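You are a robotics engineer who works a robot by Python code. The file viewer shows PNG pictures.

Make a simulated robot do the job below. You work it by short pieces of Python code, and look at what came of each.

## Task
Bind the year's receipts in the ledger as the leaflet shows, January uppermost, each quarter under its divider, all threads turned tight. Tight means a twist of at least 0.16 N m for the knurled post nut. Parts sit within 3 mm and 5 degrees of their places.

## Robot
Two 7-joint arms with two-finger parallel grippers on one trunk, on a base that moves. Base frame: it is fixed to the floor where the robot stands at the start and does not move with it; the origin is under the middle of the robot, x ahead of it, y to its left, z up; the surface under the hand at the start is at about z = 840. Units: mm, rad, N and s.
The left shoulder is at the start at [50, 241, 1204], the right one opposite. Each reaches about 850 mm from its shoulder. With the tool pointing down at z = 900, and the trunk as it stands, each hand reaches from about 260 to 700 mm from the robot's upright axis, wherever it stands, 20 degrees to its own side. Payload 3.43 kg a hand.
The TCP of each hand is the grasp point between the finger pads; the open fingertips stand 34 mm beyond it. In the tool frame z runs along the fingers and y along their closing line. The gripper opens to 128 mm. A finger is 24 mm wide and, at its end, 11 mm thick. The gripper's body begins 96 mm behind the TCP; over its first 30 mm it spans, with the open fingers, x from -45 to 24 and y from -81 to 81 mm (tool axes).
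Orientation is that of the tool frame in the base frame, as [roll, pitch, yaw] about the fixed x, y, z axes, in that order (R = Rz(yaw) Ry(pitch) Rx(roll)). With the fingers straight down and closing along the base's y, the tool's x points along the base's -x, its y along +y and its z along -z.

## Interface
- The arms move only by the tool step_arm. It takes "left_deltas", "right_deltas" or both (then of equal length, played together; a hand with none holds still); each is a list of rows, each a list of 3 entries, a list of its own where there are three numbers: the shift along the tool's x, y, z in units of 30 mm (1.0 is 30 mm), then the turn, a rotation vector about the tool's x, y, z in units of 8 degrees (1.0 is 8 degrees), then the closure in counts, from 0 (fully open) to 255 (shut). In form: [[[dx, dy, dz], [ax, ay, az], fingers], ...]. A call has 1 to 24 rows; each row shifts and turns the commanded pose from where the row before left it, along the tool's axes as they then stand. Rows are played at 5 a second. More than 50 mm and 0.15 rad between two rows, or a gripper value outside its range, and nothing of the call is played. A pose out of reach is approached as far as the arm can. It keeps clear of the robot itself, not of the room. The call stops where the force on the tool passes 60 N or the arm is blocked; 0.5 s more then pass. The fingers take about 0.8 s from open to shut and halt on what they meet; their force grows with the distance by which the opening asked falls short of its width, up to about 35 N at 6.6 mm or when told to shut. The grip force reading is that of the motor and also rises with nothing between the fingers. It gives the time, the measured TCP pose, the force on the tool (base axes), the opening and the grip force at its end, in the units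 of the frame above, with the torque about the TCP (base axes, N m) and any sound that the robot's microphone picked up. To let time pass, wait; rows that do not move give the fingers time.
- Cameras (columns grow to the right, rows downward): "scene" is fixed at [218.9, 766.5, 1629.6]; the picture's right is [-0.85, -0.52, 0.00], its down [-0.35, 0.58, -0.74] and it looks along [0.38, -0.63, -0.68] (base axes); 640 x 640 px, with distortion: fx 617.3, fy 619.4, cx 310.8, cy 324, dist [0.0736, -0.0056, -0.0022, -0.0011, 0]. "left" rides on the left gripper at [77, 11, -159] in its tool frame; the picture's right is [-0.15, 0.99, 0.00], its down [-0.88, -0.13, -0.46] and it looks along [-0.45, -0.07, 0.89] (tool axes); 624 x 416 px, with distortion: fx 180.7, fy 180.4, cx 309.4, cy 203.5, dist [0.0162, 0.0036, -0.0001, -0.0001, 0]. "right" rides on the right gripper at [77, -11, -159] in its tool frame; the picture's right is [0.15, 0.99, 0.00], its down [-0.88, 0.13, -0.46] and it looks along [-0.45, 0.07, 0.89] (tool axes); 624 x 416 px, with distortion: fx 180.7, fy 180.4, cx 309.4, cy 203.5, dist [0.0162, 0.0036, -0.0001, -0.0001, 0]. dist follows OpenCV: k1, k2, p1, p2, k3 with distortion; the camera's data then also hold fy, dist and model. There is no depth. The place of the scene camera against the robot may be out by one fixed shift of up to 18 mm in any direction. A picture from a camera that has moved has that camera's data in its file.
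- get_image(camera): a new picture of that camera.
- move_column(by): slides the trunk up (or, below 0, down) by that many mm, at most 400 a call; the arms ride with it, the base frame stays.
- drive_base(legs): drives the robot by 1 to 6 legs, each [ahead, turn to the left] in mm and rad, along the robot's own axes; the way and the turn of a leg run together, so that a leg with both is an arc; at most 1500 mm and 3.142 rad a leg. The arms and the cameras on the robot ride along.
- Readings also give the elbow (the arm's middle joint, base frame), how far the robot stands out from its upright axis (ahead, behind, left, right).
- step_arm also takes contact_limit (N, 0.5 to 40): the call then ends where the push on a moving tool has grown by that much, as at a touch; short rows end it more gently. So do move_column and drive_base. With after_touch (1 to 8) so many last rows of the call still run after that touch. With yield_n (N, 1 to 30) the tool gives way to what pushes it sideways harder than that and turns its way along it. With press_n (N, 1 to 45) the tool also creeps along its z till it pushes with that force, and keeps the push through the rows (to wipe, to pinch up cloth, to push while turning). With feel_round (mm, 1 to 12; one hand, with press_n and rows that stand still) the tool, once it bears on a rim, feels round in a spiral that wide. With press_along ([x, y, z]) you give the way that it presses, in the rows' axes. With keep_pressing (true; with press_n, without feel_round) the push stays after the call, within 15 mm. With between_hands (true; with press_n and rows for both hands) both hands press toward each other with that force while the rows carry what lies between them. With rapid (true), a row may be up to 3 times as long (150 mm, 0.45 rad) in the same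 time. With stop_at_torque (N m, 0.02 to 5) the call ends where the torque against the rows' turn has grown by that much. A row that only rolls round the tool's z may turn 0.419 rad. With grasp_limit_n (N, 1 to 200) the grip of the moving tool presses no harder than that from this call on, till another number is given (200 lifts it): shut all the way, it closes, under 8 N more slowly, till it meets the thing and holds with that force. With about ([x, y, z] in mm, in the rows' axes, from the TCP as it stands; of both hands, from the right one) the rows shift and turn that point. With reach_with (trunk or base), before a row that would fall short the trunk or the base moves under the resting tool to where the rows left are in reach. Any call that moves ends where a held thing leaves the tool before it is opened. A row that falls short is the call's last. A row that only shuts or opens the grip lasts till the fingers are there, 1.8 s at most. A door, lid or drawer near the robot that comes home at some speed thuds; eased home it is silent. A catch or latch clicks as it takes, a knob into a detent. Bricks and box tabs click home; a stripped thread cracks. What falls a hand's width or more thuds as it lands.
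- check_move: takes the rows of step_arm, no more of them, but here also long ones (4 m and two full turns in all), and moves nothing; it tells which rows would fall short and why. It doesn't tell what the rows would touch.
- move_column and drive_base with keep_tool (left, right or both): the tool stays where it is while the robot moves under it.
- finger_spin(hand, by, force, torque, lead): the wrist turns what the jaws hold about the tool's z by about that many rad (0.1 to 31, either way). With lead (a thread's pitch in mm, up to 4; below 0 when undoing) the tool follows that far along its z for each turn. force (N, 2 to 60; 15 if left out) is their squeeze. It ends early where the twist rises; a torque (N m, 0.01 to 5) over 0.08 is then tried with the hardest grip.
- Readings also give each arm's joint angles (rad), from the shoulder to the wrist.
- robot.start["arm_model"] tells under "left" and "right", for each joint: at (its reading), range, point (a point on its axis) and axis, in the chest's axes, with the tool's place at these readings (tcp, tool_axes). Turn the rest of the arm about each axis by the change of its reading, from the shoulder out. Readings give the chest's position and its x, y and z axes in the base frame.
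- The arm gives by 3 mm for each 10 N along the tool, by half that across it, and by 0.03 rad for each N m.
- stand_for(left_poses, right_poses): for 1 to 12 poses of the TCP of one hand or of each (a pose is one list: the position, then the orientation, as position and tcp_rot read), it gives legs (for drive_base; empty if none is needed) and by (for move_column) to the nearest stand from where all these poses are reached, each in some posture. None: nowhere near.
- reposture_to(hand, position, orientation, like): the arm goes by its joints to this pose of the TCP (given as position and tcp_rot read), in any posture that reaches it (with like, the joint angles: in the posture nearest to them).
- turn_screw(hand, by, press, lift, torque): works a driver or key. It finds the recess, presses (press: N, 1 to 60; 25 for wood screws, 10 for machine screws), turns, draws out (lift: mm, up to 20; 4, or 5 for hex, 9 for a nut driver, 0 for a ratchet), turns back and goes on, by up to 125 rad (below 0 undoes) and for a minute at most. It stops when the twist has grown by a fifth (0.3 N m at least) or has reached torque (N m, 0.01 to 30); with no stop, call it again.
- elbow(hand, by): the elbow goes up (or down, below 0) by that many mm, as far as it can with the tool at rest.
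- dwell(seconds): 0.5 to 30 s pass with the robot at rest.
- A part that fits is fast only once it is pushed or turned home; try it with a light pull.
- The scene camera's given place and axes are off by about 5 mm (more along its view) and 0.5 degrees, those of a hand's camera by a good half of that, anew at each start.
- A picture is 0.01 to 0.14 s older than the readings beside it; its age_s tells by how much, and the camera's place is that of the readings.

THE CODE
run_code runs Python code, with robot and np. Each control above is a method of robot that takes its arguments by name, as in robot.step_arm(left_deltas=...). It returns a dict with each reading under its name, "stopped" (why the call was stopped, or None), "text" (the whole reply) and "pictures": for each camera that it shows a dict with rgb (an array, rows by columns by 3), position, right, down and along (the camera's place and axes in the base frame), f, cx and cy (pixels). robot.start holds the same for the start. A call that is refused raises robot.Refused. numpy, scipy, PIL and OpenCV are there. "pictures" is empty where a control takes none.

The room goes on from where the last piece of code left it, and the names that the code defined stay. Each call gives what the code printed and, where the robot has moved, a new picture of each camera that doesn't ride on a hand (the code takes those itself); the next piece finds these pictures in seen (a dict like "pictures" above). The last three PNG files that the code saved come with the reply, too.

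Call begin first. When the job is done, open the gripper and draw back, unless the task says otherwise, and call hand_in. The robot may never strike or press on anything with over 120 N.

Request:
begin()

```text
The code runs in /workdir/runs/start0.
t: 0.0
left_position: [383.9, 216.3, 1111.1]
left_tcp_rot: [-3.141, -0.001, -3.139]
left_wrist_force: [-0.3, 0.0, -0.5]
left_moment: [0.05, -0.03, -0.02]
left_width: 127.9
left_gripper_force: 0.0
left_joint angles: [1.838, 0.895, -1.403, 1.993, 1.887, -1.838, 1.155]
left_elbow: [248.5, 473.4, 1261.4]
right_position: [434.7, -67.2, 1133.6]
right_tcp_rot: [3.14, -0.001, 3.141]
right_wrist_force: [-0.3, 0.4, 0.4]
right_moment: [-0.01, 0.01, 0.04]
right_width: 127.9
right_gripper_force: 0.0
right_joint angles: [1.834, 0.377, -1.382, 1.599, -1.309, 1.841, -1.861]
right_elbow: [337.2, -339.0, 1283.0]
trunk travel left (down, up): [-375.0, 26.0]
robot x, y, heading: [4.0, 0.6, 0.002]
stands out: [480.0, 280.0, 534.0, 400.0]
chest position: [-0.1, -0.2, 1204.3]
chest axes: [[1.0, 0.0, 0.0], [0.0, 1.0, 0.0], [0.0, 0.0, 1.0]]
at 0 s; pictures: scene
```

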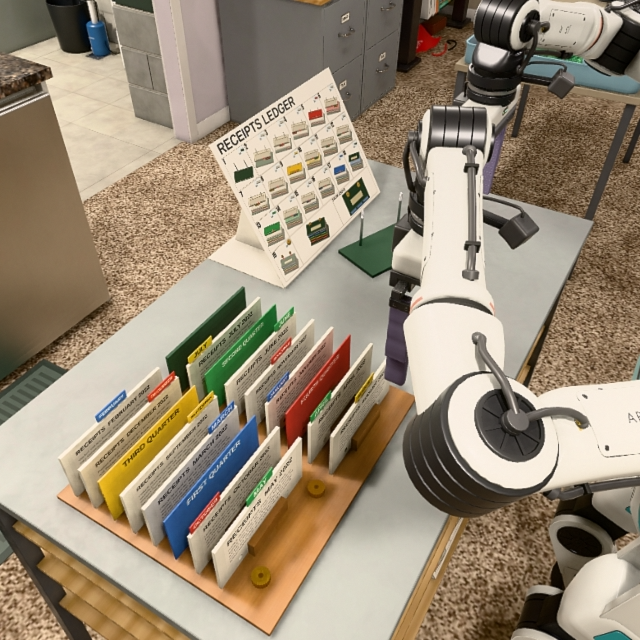

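```python
from PIL import Image
import cv2, json
print(robot.start.keys())
print(robot.start['arm_model'])
def save(p,name,scale=1):
    im=Image.fromarray(p['rgb'])
    if scale!=1: im=im.resize((int(im.width*scale),int(im.height*scale)),Image.LANCZOS)
    im.save(name)
for c in ['left','right']:
    r=robot.get_image(camera=c)
    print(r.keys()); p=r['pictures'][c]
    print({k:v for k,v in p.items() if k!='rgb'})
    save(p,c+'.png',2)
p=robot.start['pictures']['scene']
print({k:v for k,v in p.items() if k!='rgb'})
Image.fromarray(p['rgb'][50:300,190:440]).resize((1250,1250),Image.LANCZOS).save('sc.png')
```

```text
dict_keys(['stopped', 'text', 't', 'left_position', 'left_tcp_rot', 'left_wrist_force', 'left_moment', 'left_width', 'left_gripper_force', 'left_joint angles', 'left_elbow', 'right_position', 'right_tcp_rot', 'right_wrist_force', 'right_moment', 'right_width', 'right_gripper_force', 'right_joint angles', 'right_elbow', 'trunk travel left (down, up)', 'robot x, y, heading', 'stands out', 'chest position', 'chest axes', 'pictures', 'arm_model'])
{'left': {'at': [1.83818, 0.8957, -1.40359, 1.99317, 1.88705, -1.83731, 1.15611], 'range': [[-1.15192, 2.96706], [-0.40143, 2.56563], [-2.56563, 2.56563], [0.03491, 2.51327], [-2.86234, 2.86234], [-2.00713, 2.00713], [-3.00197, 3.00197]], 'point': [[50.0, 176.7, 0.0], [50.0, 241.1, 0.0], [106.1, 313.8, 15.4], [250.8, 470.8, 58.5], [305.0, 395.3, 89.8], [384.5, 215.4, 143.7], [384.5, 215.3, 88.7]], 'axis': [[0.0, -1.0, 0.0], [-0.2643, 0.0, 0.9645], [-0.6027, -0.7807, -0.1652], [0.3859, -0.104, -0.9167], [-0.3899, 0.8821, -0.2642], [-0.9146, -0.4043, 0.0001], [-0.0002, 0.0009, 1.0]], 'slides': [False, False, False, False, False, False, False], 'tcp': [384.6, 215.2, -92.3], 'tool_axes': [[-1.0, -0.0015, -0.0002], [-0.0015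, 1.0, -0.0009], [0.0002, -0.0009, -1.0]]}, 'right': {'at': [1.83504, 0.37682, -1.38282, 1.59855, -1.3083, 1.84045, -1.86017], 'range': [[-1.15192, 2.96706], [-0.40143, 2.56563], [-2.56563, 2.56563], [0.03491, 2.51327], [-2.86234, 2.86234], [-2.00713, 2.00713], [-3.00197, 3.00197]], 'point': [[50.0, -176.8, 0.0], [50.0, -241.2, 0.0], [133.5, -275.4, 22.6], [334.2, -337.0, 80.8], [378.8, -255.2, 111.5], [434.9, -66.8, 166.2], [434.9, -66.7, 111.2]], 'axis': [[0.0, -1.0, 0.0], [0.2612, 0.0, -0.9653], [0.8975, -0.368, 0.2429], [-0.323, -0.1737, 0.9303], [0.2751, 0.9233, 0.2679], [-0.9583, 0.2857, -0.0004], [0.0009, 0.0013, -1.0]], 'slides': [False, False, False, False, False, False, False], 'tcp': [435.1, -66.5, -69.8], 'tool_axes': [[-1.0, 0.0003, -0.0009], [0.0003, 1.0, 0.0013], [0.0009, 0.0013, -1.0]]}}
dict_keys(['stopped', 'text', 'taken', 'pictures'])
{'position': array([ 307.1,  227.3, 1270.3]), 'right': array([ 1.449e-01,  9.894e-01, -9.000e-04]), 'down': array([ 0.8818, -0.1286,  0.4536]), 'along': array([ 0.4488, -0.0665, -0.8912]), 'f': 180.7, 'cx': 309.4, 'cy': 203.5, 'fy': 180.4, 'dist': array([ 0.0162,  0.0036, -0.0001, -0.0001,  0.    ]), 'model': 'radial', 'age_s': 0.036}
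dict_keys(['stopped', 'text', 'taken', 'pictures'])
{'position': array([ 358.8,  -76.4, 1292.8]), 'right': array([-0.1461,  0.9893,  0.0025]), 'down': array([0.8798, 0.1287, 0.4576]), 'along': array([ 0.4524,  0.0691, -0.8891]), 'f': 180.7, 'cx': 309.4, 'cy': 203.5, 'fy': 180.4, 'dist': array([ 0.0162,  0.0036, -0.0001, -0.0001,  0.    ]), 'model': 'radial', 'age_s': 0.048}
{'position': array([ 218.9,  766.5, 1629.6]), 'right': array([-0.8532, -0.5216,  0.    ]), 'down': array([-0.3529,  0.5773, -0.7363]), 'along': array([ 0.384 , -0.6282, -0.6767]), 'f': 617.3, 'cx': 310.8, 'cy': 324.0, 'fy': 619.4, 'dist': array([ 0.0736, -0.0056, -0.0022, -0.0011,  0.    ]), 'model': 'radial', 'age_s': 0.061}
at 0 s; pictures: left.png, right.png, sc.png
```

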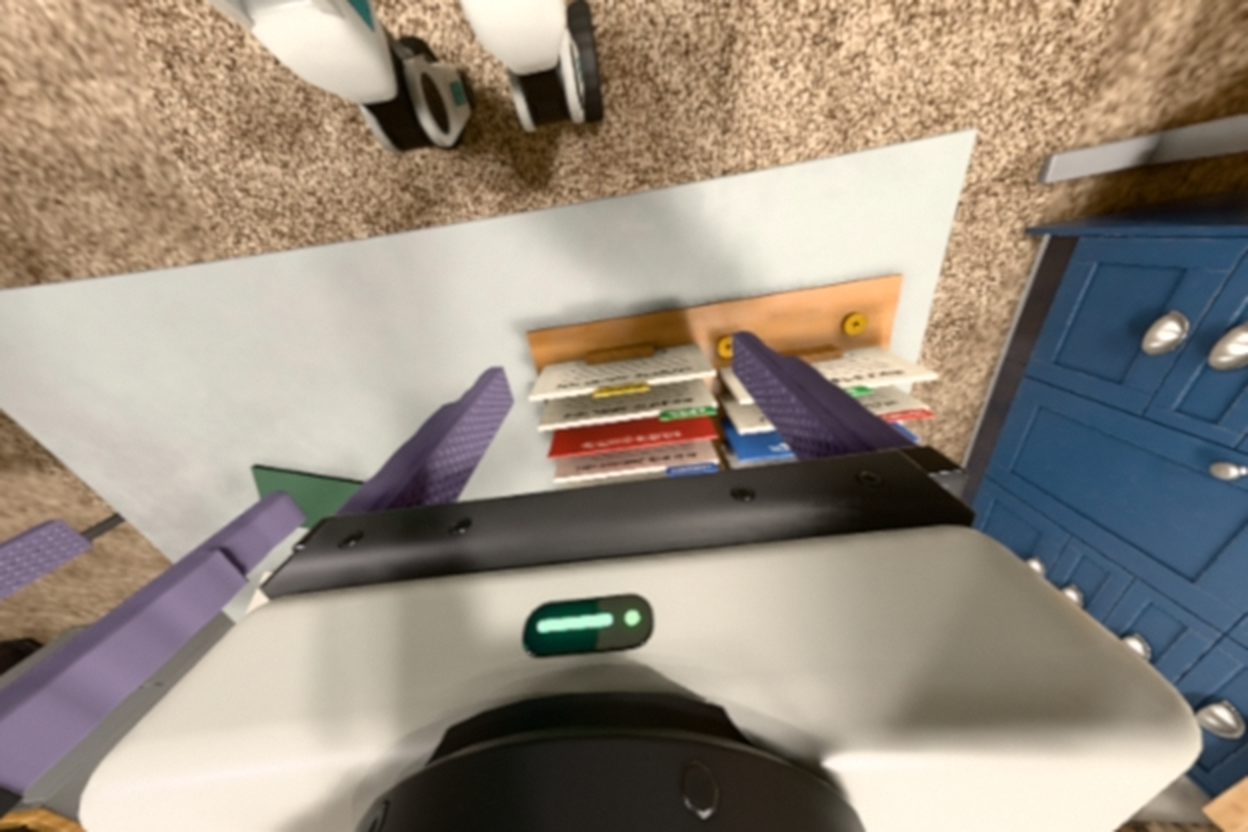

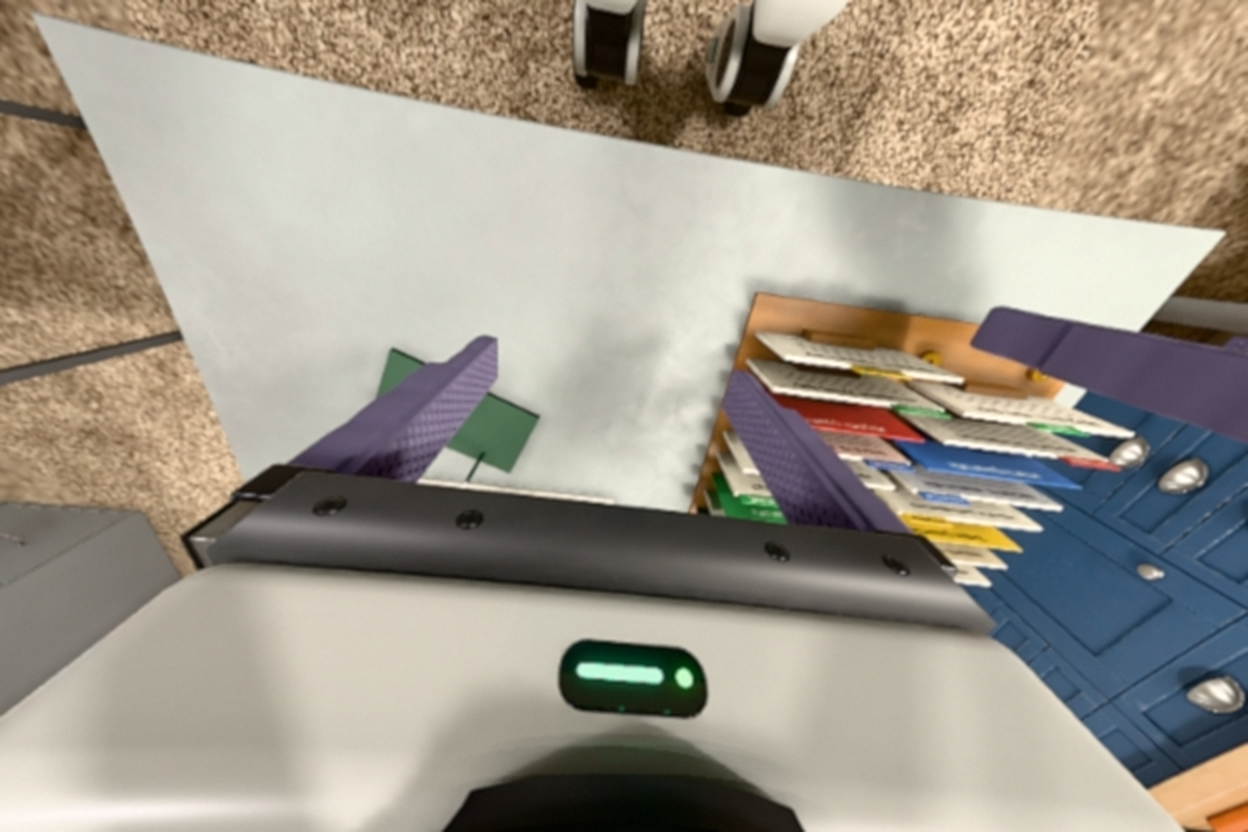

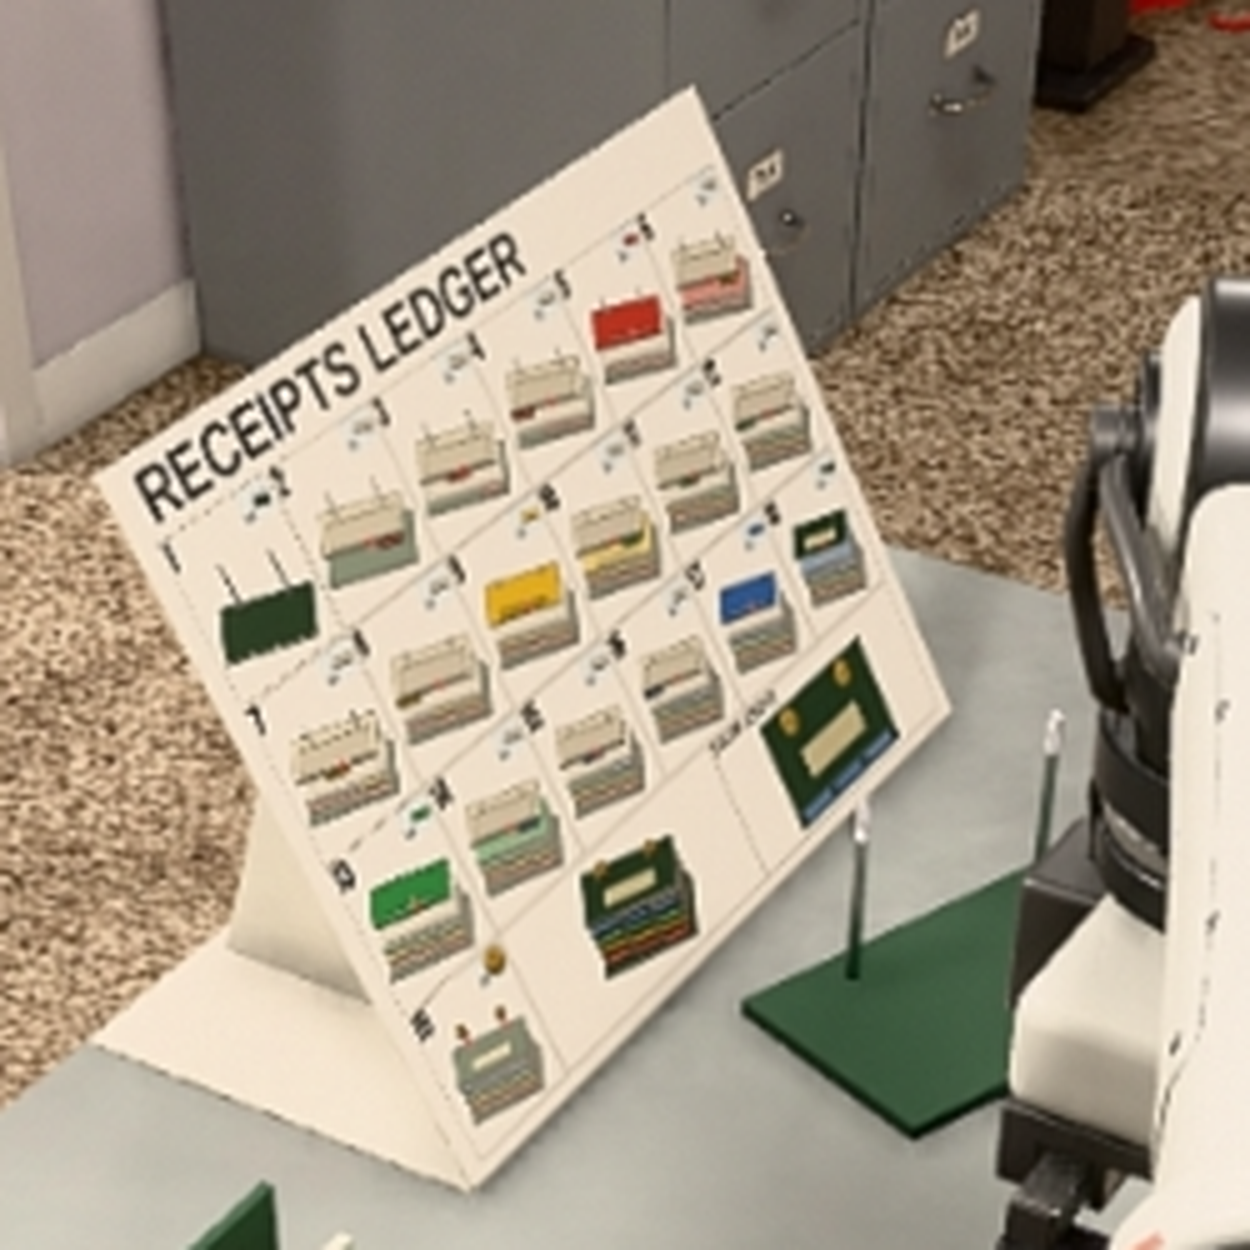

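```python
from scipy.spatial.transform import Rotation as Rot
np.set_printoptions(precision=2,suppress=True,linewidth=150)
def K(p): return np.array([[p['f'],0,p['cx']],[0,p['fy'],p['cy']],[0,0,1.]])
def CR(p):
    M=np.array([p['right'],p['down'],p['along']],float).T
    U,_,V=np.linalg.svd(M); return U@V
def ray(p,u,v):
    n=cv2.undistortPoints(np.array([[[u,v]]],float),K(p),np.array(p['dist'],float))[0,0]
    d=CR(p)@np.array([n[0],n[1],1]); return d/np.linalg.norm(d)
def onz(p,u,v,z):
    d=ray(p,u,v); o=np.array(p['position']); return o+d*(z-o[2])/d[2]
def onplane(p,u,v,p0,n):
    d=ray(p,u,v); o=np.array(p['position']); return o+d*(np.dot(np.array(p0)-o,n)/np.dot(d,n))
def proj(p,X):
    X=np.atleast_2d(np.array(X,float)); Xc=(X-np.array(p['position']))@CR(p)
    return cv2.projectPoints(Xc,np.zeros(3),np.zeros(3),K(p),np.array(p['dist'],float))[0].reshape(-1,2)
def tri(obs):
    A=np.zeros((3,3));b=np.zeros(3)
    for p,u,v in obs:
        d=ray(p,u,v);M=np.eye(3)-np.outer(d,d);A+=M;b+=M@np.array(p['position'])
    X=np.linalg.solve(A,b)
    return X,[np.round(proj(p,X)[0]-[u,v],1).tolist() for p,u,v in obs]
def crop(p,box,name,s=4,grid=20):
    from PIL import ImageDraw
    x0,y0,x1,y1=box
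    im=Image.fromarray(p['rgb'][y0:y1,x0:x1]).resize((int((x1-x0)*s),int((y1-y0)*s)),Image.LANCZOS)
    if grid:
        d=ImageDraw.Draw(im)
        for x in range((x0//grid+1)*grid,x1,grid):
            X=(x-x0+.5)*s; d.line([(X,0),(X,10)],fill=(255,0,255)); d.text((X+2,10),str(x),fill=(255,0,255))
        for y in range((y0//grid+1)*grid,y1,grid):
            Y=(y-y0+.5)*s; d.line([(0,Y),(10,Y)],fill=(255,0,255)); d.text((12,Y-5),str(y),fill=(255,0,255))
    im.save(name)
S0=robot.start['pictures']['scene']
crop(S0,(40,270,430,640),'a.png',3.3)
for n,(u,v) in dict(b1=(271,634),b2=(58,497),b3=(414,396),led1=(373,277),led2=(338,251),lf1=(284,288),lf2=(380,193),tc=(593,221),n1=(260,578),n2=(316,489)).items(): print(n,onz(S0,u,v,842))
```

```text
b1 [418.77 531.32 842.  ]
b2 [783.48 534.14 842.  ]
b3 [426.29  96.62 842.  ]
led1 [ 631.02 -152.45  842.  ]
led2 [ 736.8  -193.32  842.  ]
lf1 [767.48 -27.56 842.  ]
lf2 [ 766.87 -452.93  842.  ]
tc [ 300.41 -587.97  842.  ]
n1 [469.17 482.81 842.  ]
n2 [474.56 333.61 842.  ]
at 0 s; pictures: a.png
```

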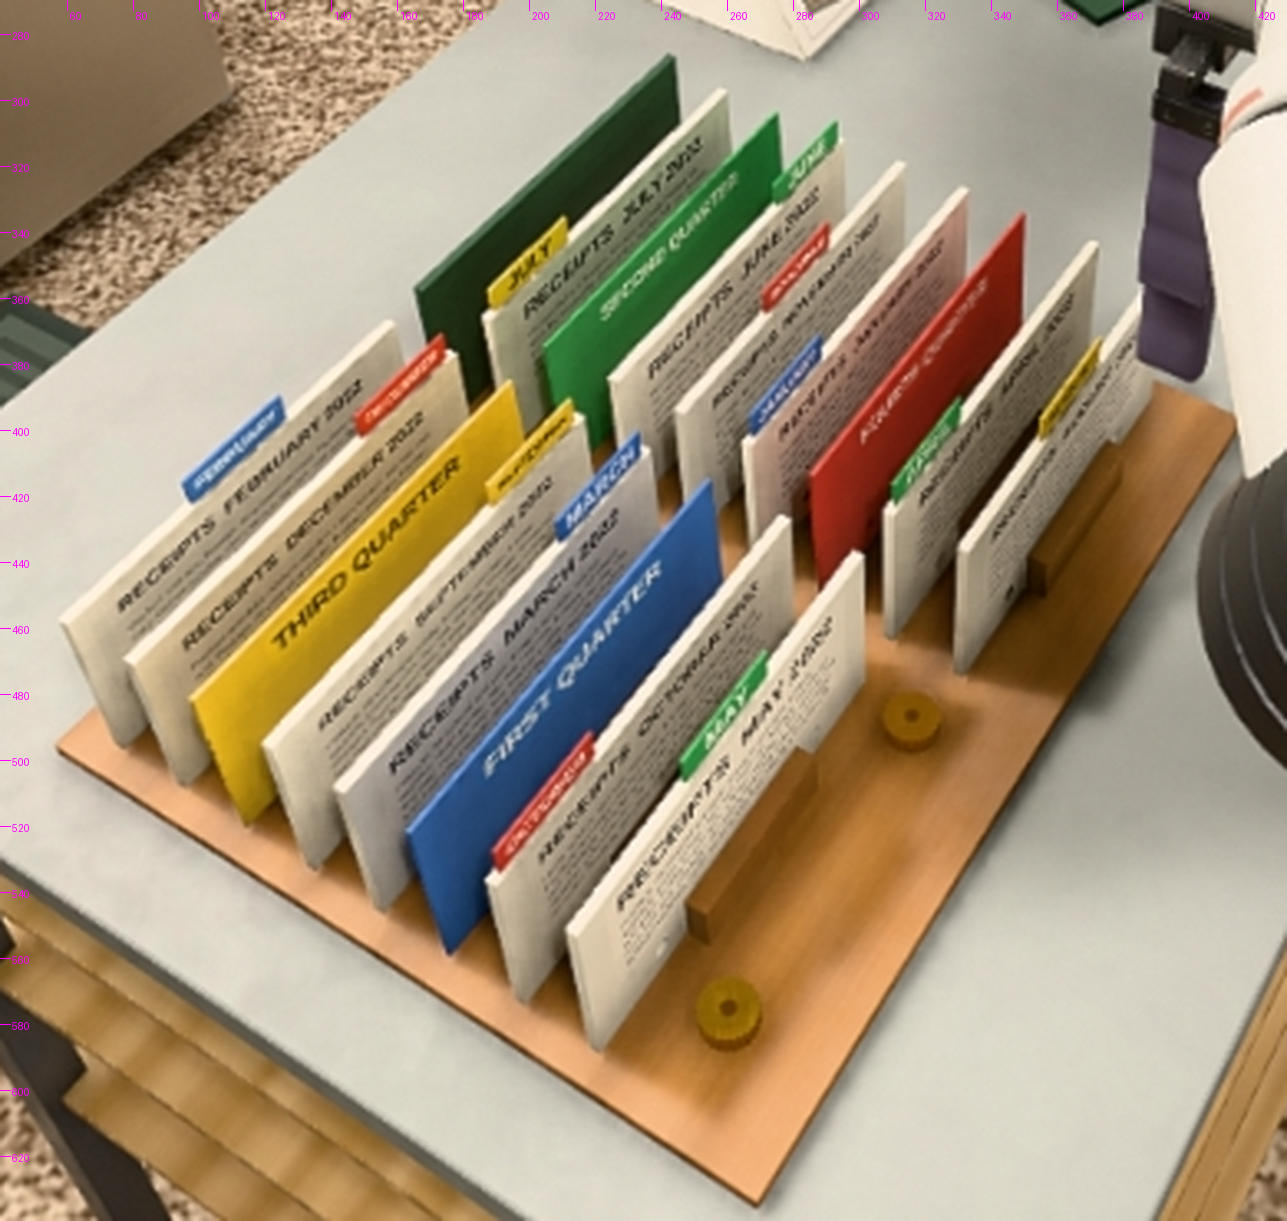

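```python
print(onplane(S0,210,146,[0,-27,0],[0,1,0]),onplane(S0,329,68,[0,-453,0],[0,1,0]))
pb=onz(S0,360.5,245,846); print('post1 base',pb)
d=ray(S0,362.5,210); o=S0['position']; t=np.dot(pb[:2]-o[:2],d[:2])/np.dot(d[:2],d[:2]); print('post1 top',o+t*d)
print('post2 top',onz(S0,401.3,192,(o+t*d)[2]))
cb=onz(S0,221,587,845); print('May bottom',cb)
d=ray(S0,212,551); t=np.dot(cb[:2]-o[:2],d[:2])/np.dot(d[:2],d[:2]); print('May top',o+t*d, onz(S0,301,438,(o+t*d)[2]))
ST=dict(robot.start); G={'left':0,'right':0}
def upd(r):
    for k,v in r.items():
        if k not in('pictures',): ST[k]=v
    return r
def pose(h): return np.array(ST[h+'_position'],float),Rot.from_euler('xyz',ST[h+'_tcp_rot']).as_matrix()
def Rzy(z,y):
    z=np.array(z,float);z/=np.linalg.norm(z);y=np.array(y,float);y-=z*(y@z);y/=np.linalg.norm(y)
    return np.array([np.cross(y,z),y,z]).T
def Rzx(z,x):
    z=np.array(z,float);z/=np.linalg.norm(z);x=np.array(x,float);x-=z*(x@z);x/=np.linalg.norm(x)
    return np.array([x,np.cross(z,x),z]).T
def Rax(ax,deg): 
    ax=np.array(ax,float); return Rot.from_rotvec(ax/np.linalg.norm(ax)*np.radians(deg)).as_matrix()
def eul(R): return Rot.from_matrix(R).as_euler('xyz').tolist()
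def mkrows(p0,R0,p1,R1,g,step=35,astep=0.13,nmin=1):
    rv=Rot.from_matrix(R0.T@R1).as_rotvec()
    n=max(nmin,int(np.ceil(np.linalg.norm(p1-p0)/step)),int(np.ceil(np.linalg.norm(rv)/astep)))
    rows=[];R=R0.copy();dR=Rot.from_rotvec(rv/n).as_matrix()
    for i in range(n):
        rows.append([(R.T@(p1-p0)/n/30).tolist(),(rv/n/np.radians(8)).tolist(),g]); R=R@dR
    return rows
def brief(h):
    p,R=pose(h)
    return f"{h} p={p} z={R[:,2]} y={R[:,1]} F={ST[h+'_wrist_force']} M={ST[h+'_moment']} w={ST[h+'_width']} g={ST[h+'_gripper_force']} q={ST[h+'_joint angles']} stop={ST['stopped']}"
def play(h,rows,**kw):
    for i in range(0,len(rows),24):
        r=upd(robot.step_arm(**{h+'_deltas':rows[i:i+24]},**kw))
        if r['stopped']: print('STOP',r['stopped']); break
    return r
def goto(h,p=None,R=None,step=35,astep=0.13,nmin=1,**kw):
    p0,R0=pose(h)
    p=p0 if p is None else np.array(p,float); R=R0 if R is None else R
    return play(h,mkrows(p0,R0,p,R,G[h],step,astep,nmin),**kw)
def chk(h,wps):
    p0,R0=pose(h);rows=[]
    for p,R in wps:
        p=np.array(p,float); rows+=mkrows(p0,R0,p,R,G[h],150,0.5); p0,R0=p,R
    return robot.check_move(**{h+'_deltas':rows})
def pic(c): return robot.get_image(camera=c)['pictures'][c]
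a=np.radians(25)
Rv=Rzx([np.cos(a),0,-np.sin(a)],[0,0,1])
print(chk('right',[([600,-240,1030],Rv)])['text'])
Rv2=Rzx([np.cos(a),0,-np.sin(a)],[0,0,-1])
print(chk('right',[([600,-240,1090],Rv2)])['text'])
```

```text
[ 916.28  -27.   1106.05] [ 916.79 -453.   1106.64]
post1 base [ 703.27 -232.96  846.  ]
post1 top [ 703.94 -232.64  933.55]
post2 top [ 665.79 -338.41  933.55]
May bottom [504.09 518.87 845.  ]
May top [505.32 520.3  937.88] [502.27 328.77 937.88]
every row is in reach
every row is in reach
at 0 s; pictures: scene
```

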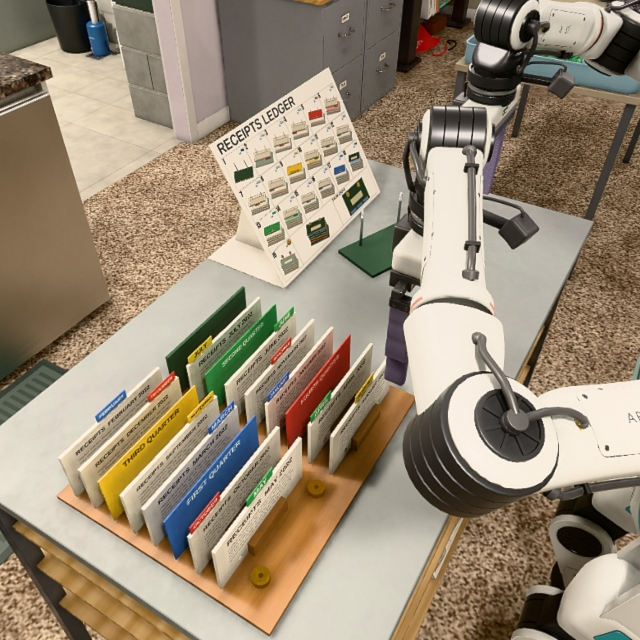

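```python
a=np.radians(35)
Rv2=Rzx([np.cos(a),0,-np.sin(a)],[0,0,-1])
goto('right',[560,-240,1120],Rv2)
print(brief('right'))
goto('right',[740,-240,1020],Rv2)
print(brief('right'))
p=pic('right'); P1=p
Image.fromarray(p['rgb'][::-1,::-1]).resize((1560,1040),Image.LANCZOS).save('a.png')
```

```text
right p=[ 560.4 -238.5 1120.3] z=[ 0.82  0.   -0.57] y=[-0.  1. -0.] F=[0.5, 0.5, -0.4] M=[-0.03, 0.03, 0.0] w=127.9 g=0.1 q=[1.73, 1.052, -1.564, 2.168, -2.313, 1.25, -1.908] stop=None
right p=[ 740.  -240.6 1022.9] z=[ 0.82 -0.01 -0.57] y=[ 0.01  1.   -0.  ] F=[-0.3, 0.0, 0.0] M=[0.01, 0.0, 0.01] w=127.9 g=0.0 q=[1.513, 0.668, -1.623, 1.365, -2.396, 0.829, -2.084] stop=None
at 4 s; pictures: scene, a.png
```

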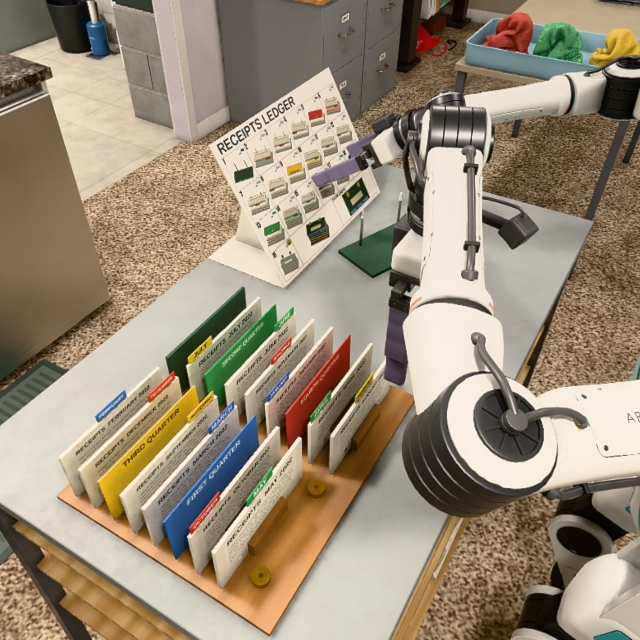

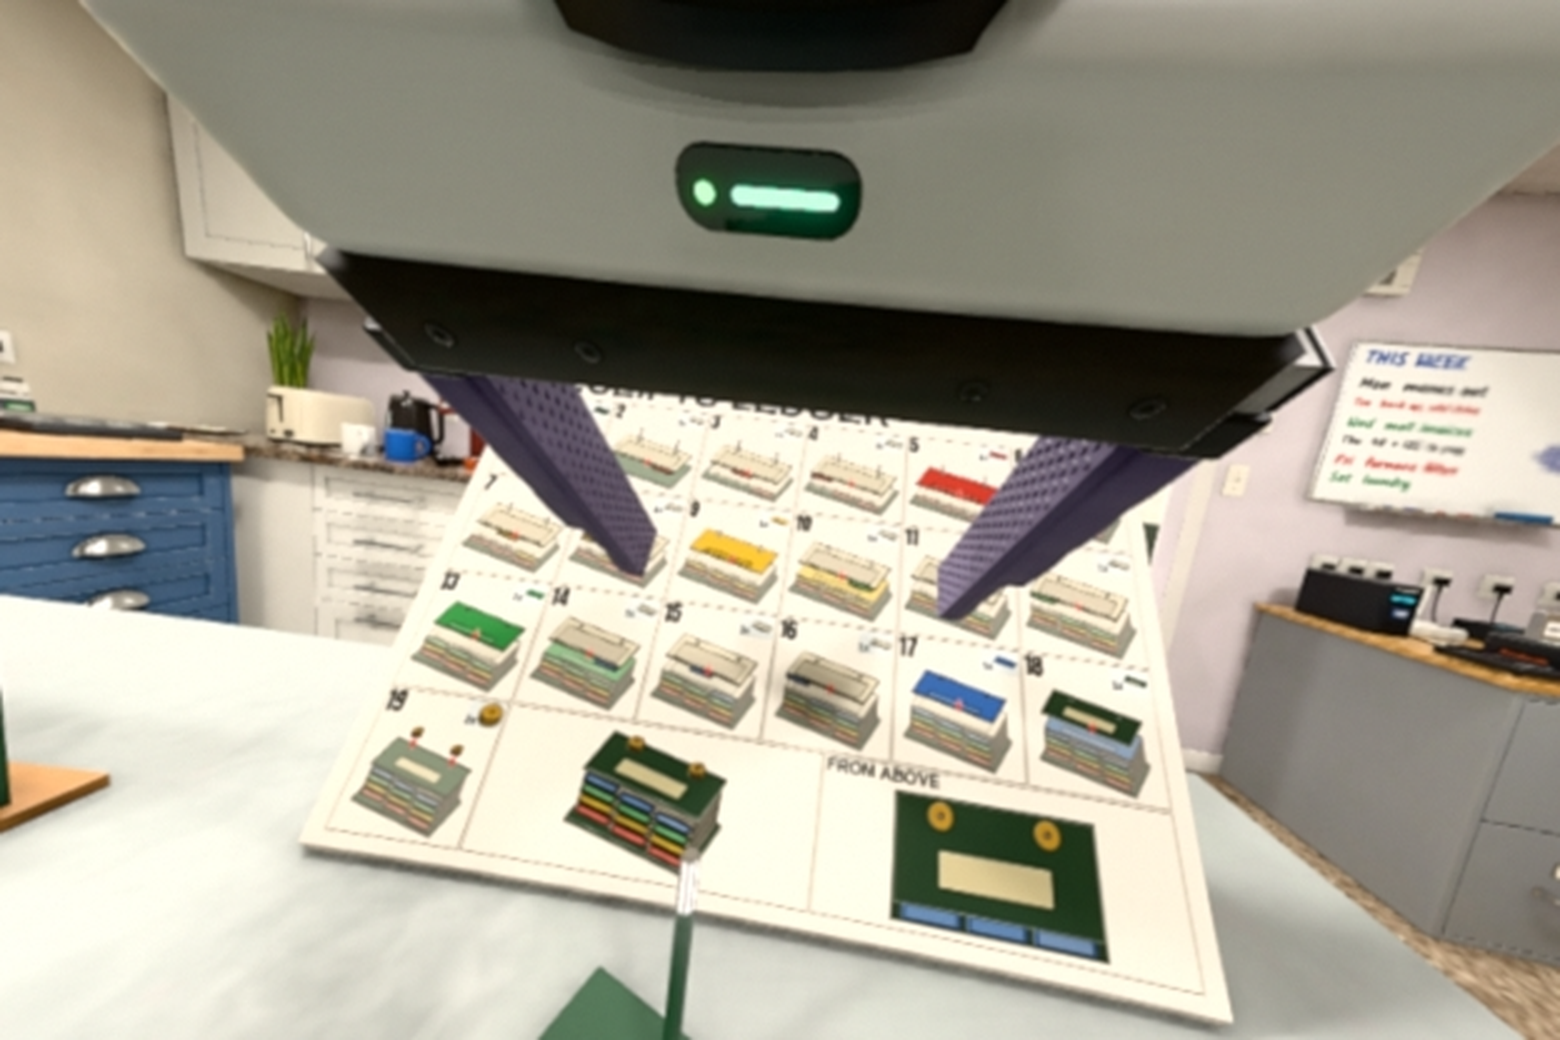

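```python
def rectify(p,o,ex,ey,w,h,res,interp=cv2.INTER_CUBIC):
    xs=np.arange(0,w,res);ys=np.arange(0,h,res)
    X=np.array(o)[None,None]+xs[None,:,None]*np.array(ex)[None,None]+ys[:,None,None]*np.array(ey)[None,None]
    Xc=(X-np.array(p['position']))@CR(p)
    x=Xc[...,0]/Xc[...,2];y=Xc[...,1]/Xc[...,2];k1,k2,p1,p2,k3=p['dist'];r2=x*x+y*y;f=1+k1*r2+k2*r2*r2
    xd=x*f+2*p1*x*y+p2*(r2+2*x*x);yd=y*f+p1*(r2+2*y*y)+2*p2*x*y
    u=(xd*p['f']+p['cx']).astype(np.float32);v=(yd*p['fy']+p['cy']).astype(np.float32)
    u[Xc[...,2]<=0]=-10
    return cv2.remap(p['rgb'],u,v,interp)
ey=np.array([767-916.5,0,842-1106.]);L=np.linalg.norm(ey);ey/=L
LP=[]
a=np.radians(15)
Rv3=Rzx([np.cos(a),0,-np.sin(a)],[0,0,-1])
for P in [[820,-150,1100],[820,-330,1100]]:
    goto('right',[760,P[1],1100],Rv3); goto('right',P,Rv3); LP.append(pic('right')); print(brief('right'))
    goto('right',[760,P[1],1100],Rv3)
for i,p in enumerate(LP):
    Image.fromarray(rectify(p,[916.5,-15,1106],[0,-1,0],ey,450,L+10,0.3)).save(f'l{i}.png')
```

```text
right p=[ 821.3 -149.5 1099.5] z=[ 0.97  0.   -0.26] y=[-0.  1. -0.] F=[-0.3, -0.9, -0.3] M=[-0.04, -0.01, 0.02] w=127.9 g=0.2 q=[1.655, 0.309, -1.895, 1.018, -2.758, 0.653, -1.564] stop=None
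right p=[ 821.2 -329.4 1098.8] z=[ 0.97 -0.01 -0.25] y=[ 0.01  1.   -0.  ] F=[-0.7, 0.5, 0.3] M=[-0.02, 0.02, -0.01] w=127.9 g=0.1 q=[1.517, 0.658, -1.637, 1.016, -2.7, 0.387, -1.929] stop=None
at 10 s; pictures: scene, l0.png, l1.png
```

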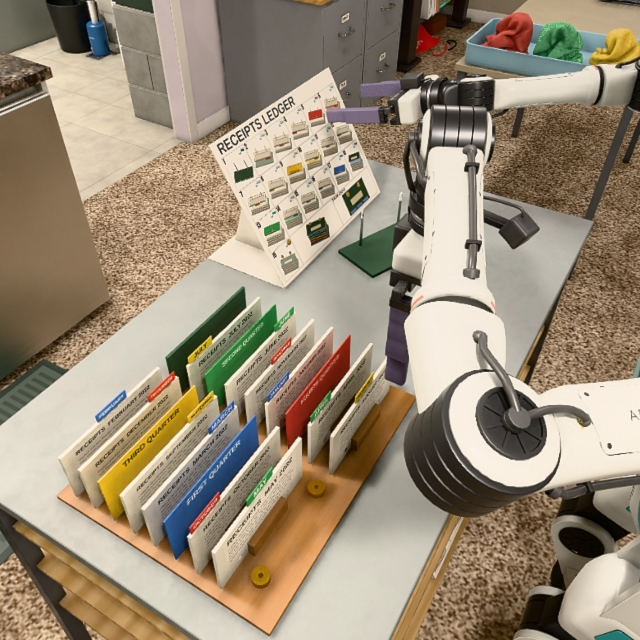

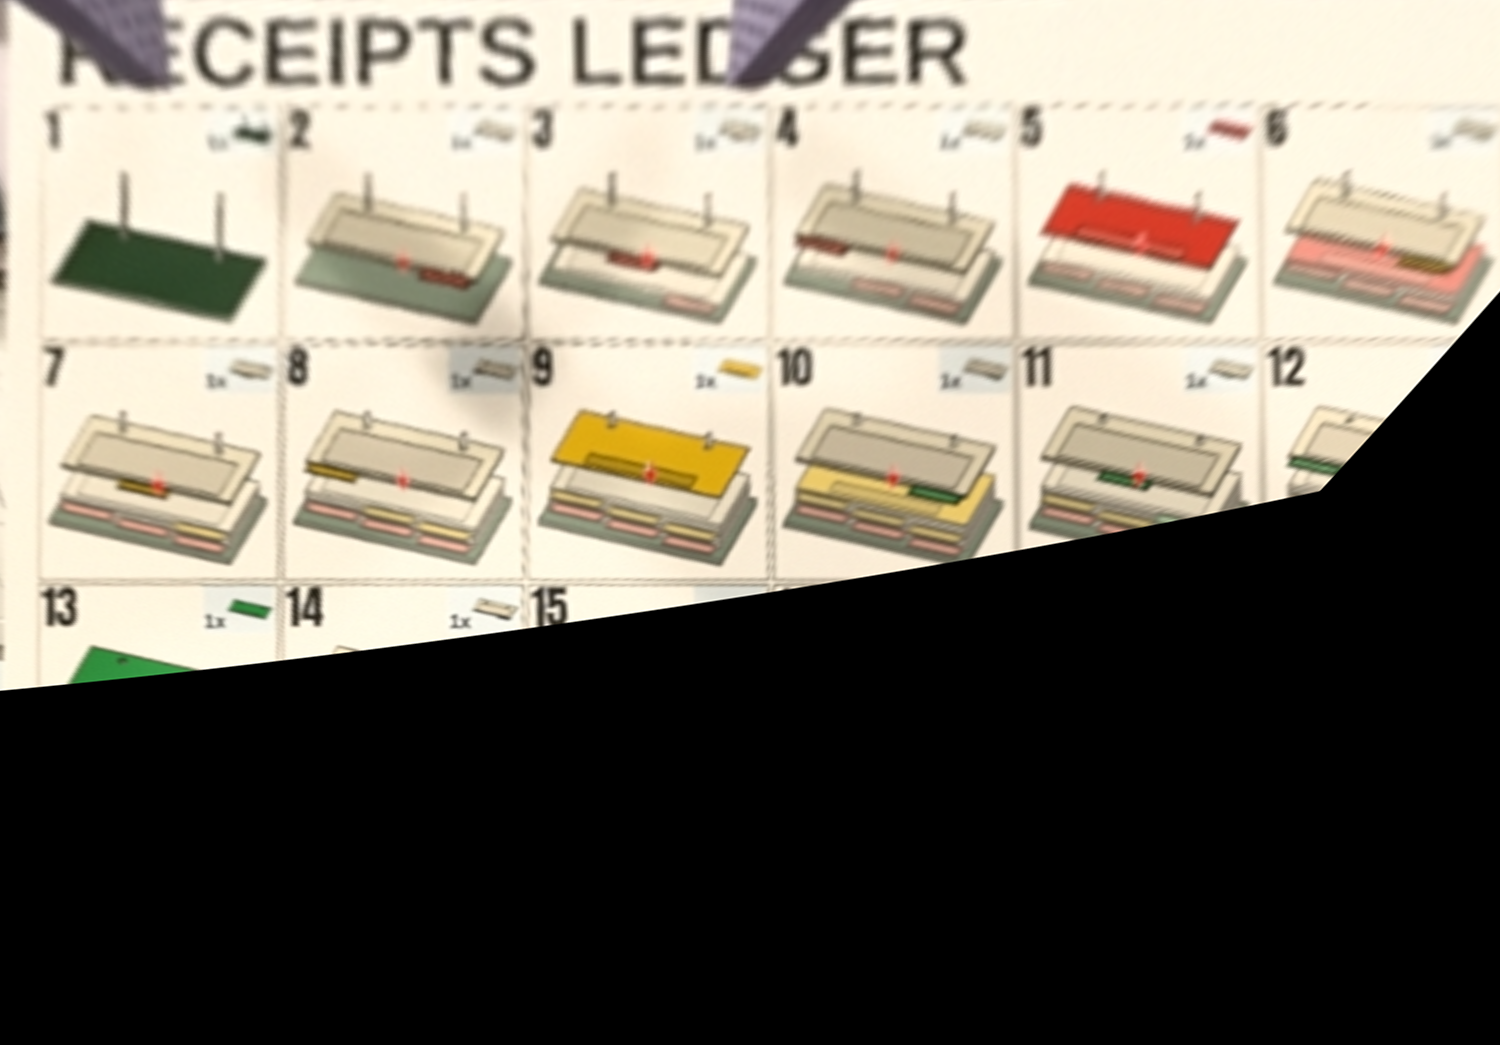

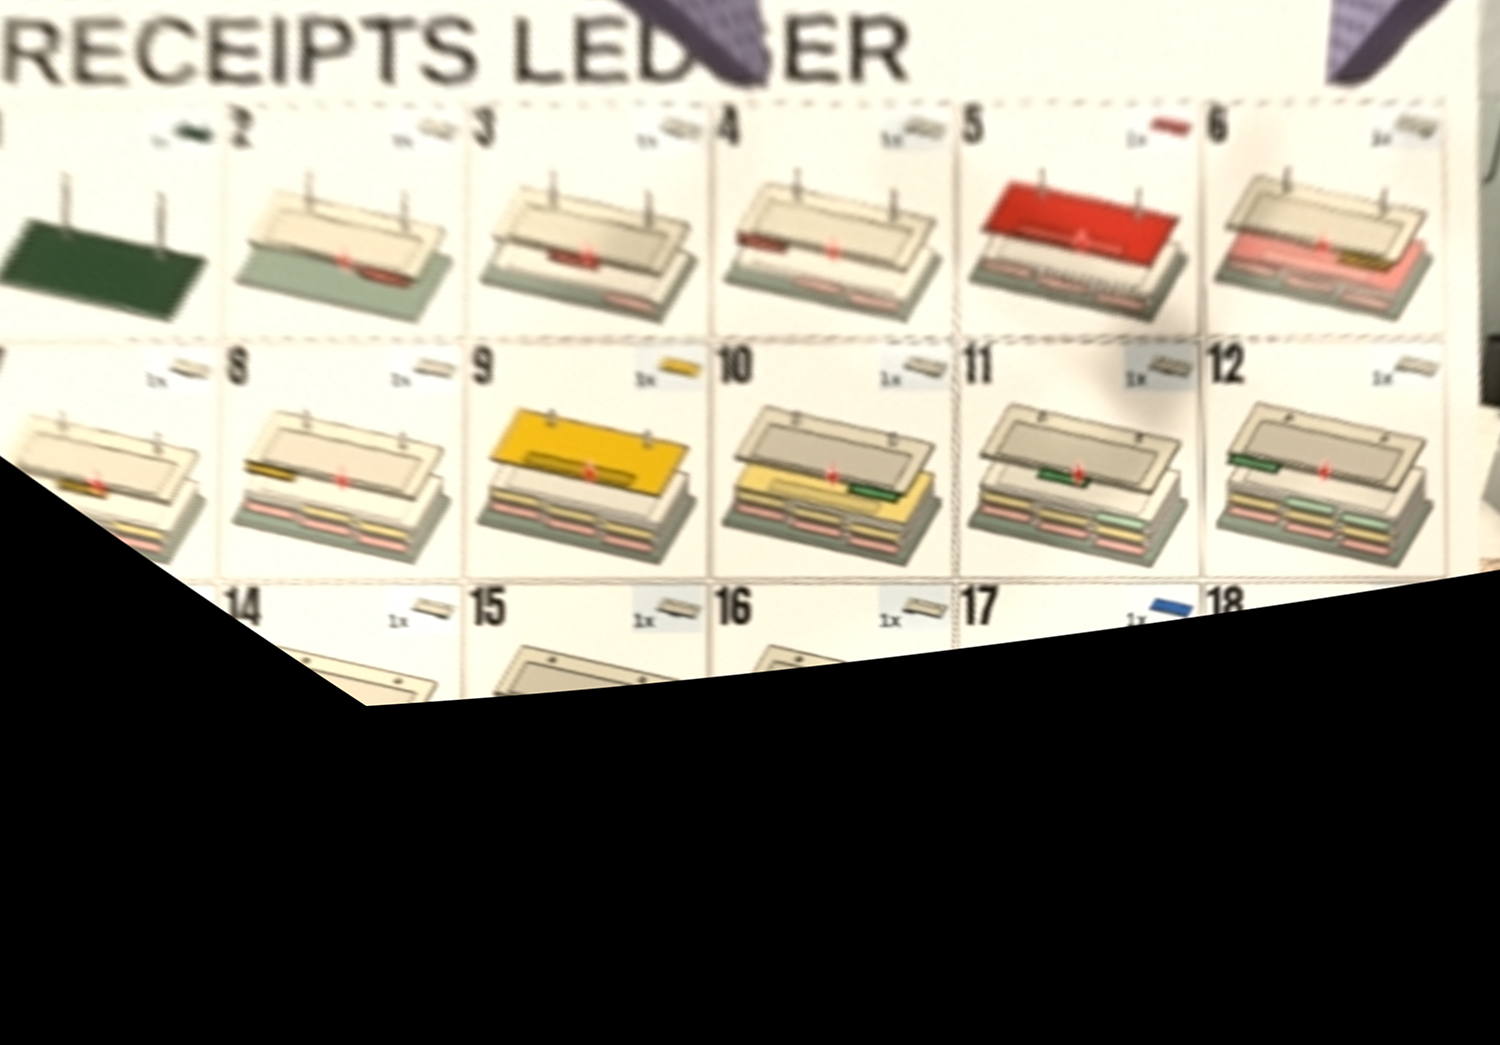

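```python
Rd=Rzx([0,0,-1],[-1,0,0])
LV=[]
Rl=Rax([0,0,1],-20)@Rax([0,1,0],-20)@Rd
goto('right',[680,-280,1060],Rl)
for P,R in [([700,-290,990],Rl),([700,-290,985],Rax([0,0,1],-20)@Rax([0,1,0],-60)@Rd),([680,-200,990],Rl),([640,-380,990],Rl)]:
    goto('right',P,R); print(brief('right')); LV.append(pic('right'))
for i in range(3): crop(LV[i],(112,0,512,260),f'v{i}.png',3.5)
```

```text
right p=[ 699.2 -288.5  989.1] z=[ 0.32 -0.12 -0.94] y=[0.34 0.94 0.  ] F=[-0.7, -0.6, 0.6] M=[-0.03, -0.01, 0.02] w=127.9 g=0.0 q=[1.634, 0.445, -1.691, 0.838, -1.707, 1.283, -2.367] stop=None
right p=[ 700.8 -288.9  986.2] z=[ 0.81 -0.3  -0.5 ] y=[0.35 0.94 0.  ] F=[1.1, -0.3, 0.0] M=[-0.03, 0.02, 0.0] w=127.9 g=0.0 q=[1.587, 0.67, -1.904, 1.524, -2.677, 1.1, -1.45] stop=None
right p=[ 679.5 -201.5  988.7] z=[ 0.32 -0.11 -0.94] y=[0.34 0.94 0.  ] F=[-1.2, 0.5, -0.2] M=[0.0, 0.0, -0.01] w=127.9 g=0.1 q=[1.646, 0.354, -1.696, 0.972, -1.747, 1.332, -2.143] stop=None
right p=[ 639.2 -382.8  988.6] z=[ 0.32 -0.11 -0.94] y=[0.34 0.94 0.  ] F=[1.0, -0.1, 0.4] M=[0.02, -0.05, -0.01] w=127.9 g=0.1 q=[1.653, 0.808, -1.696, 1.203, -1.735, 1.271, -2.367] stop=None
at 19 s; pictures: scene, v0.png, v1.png, v2.png
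```

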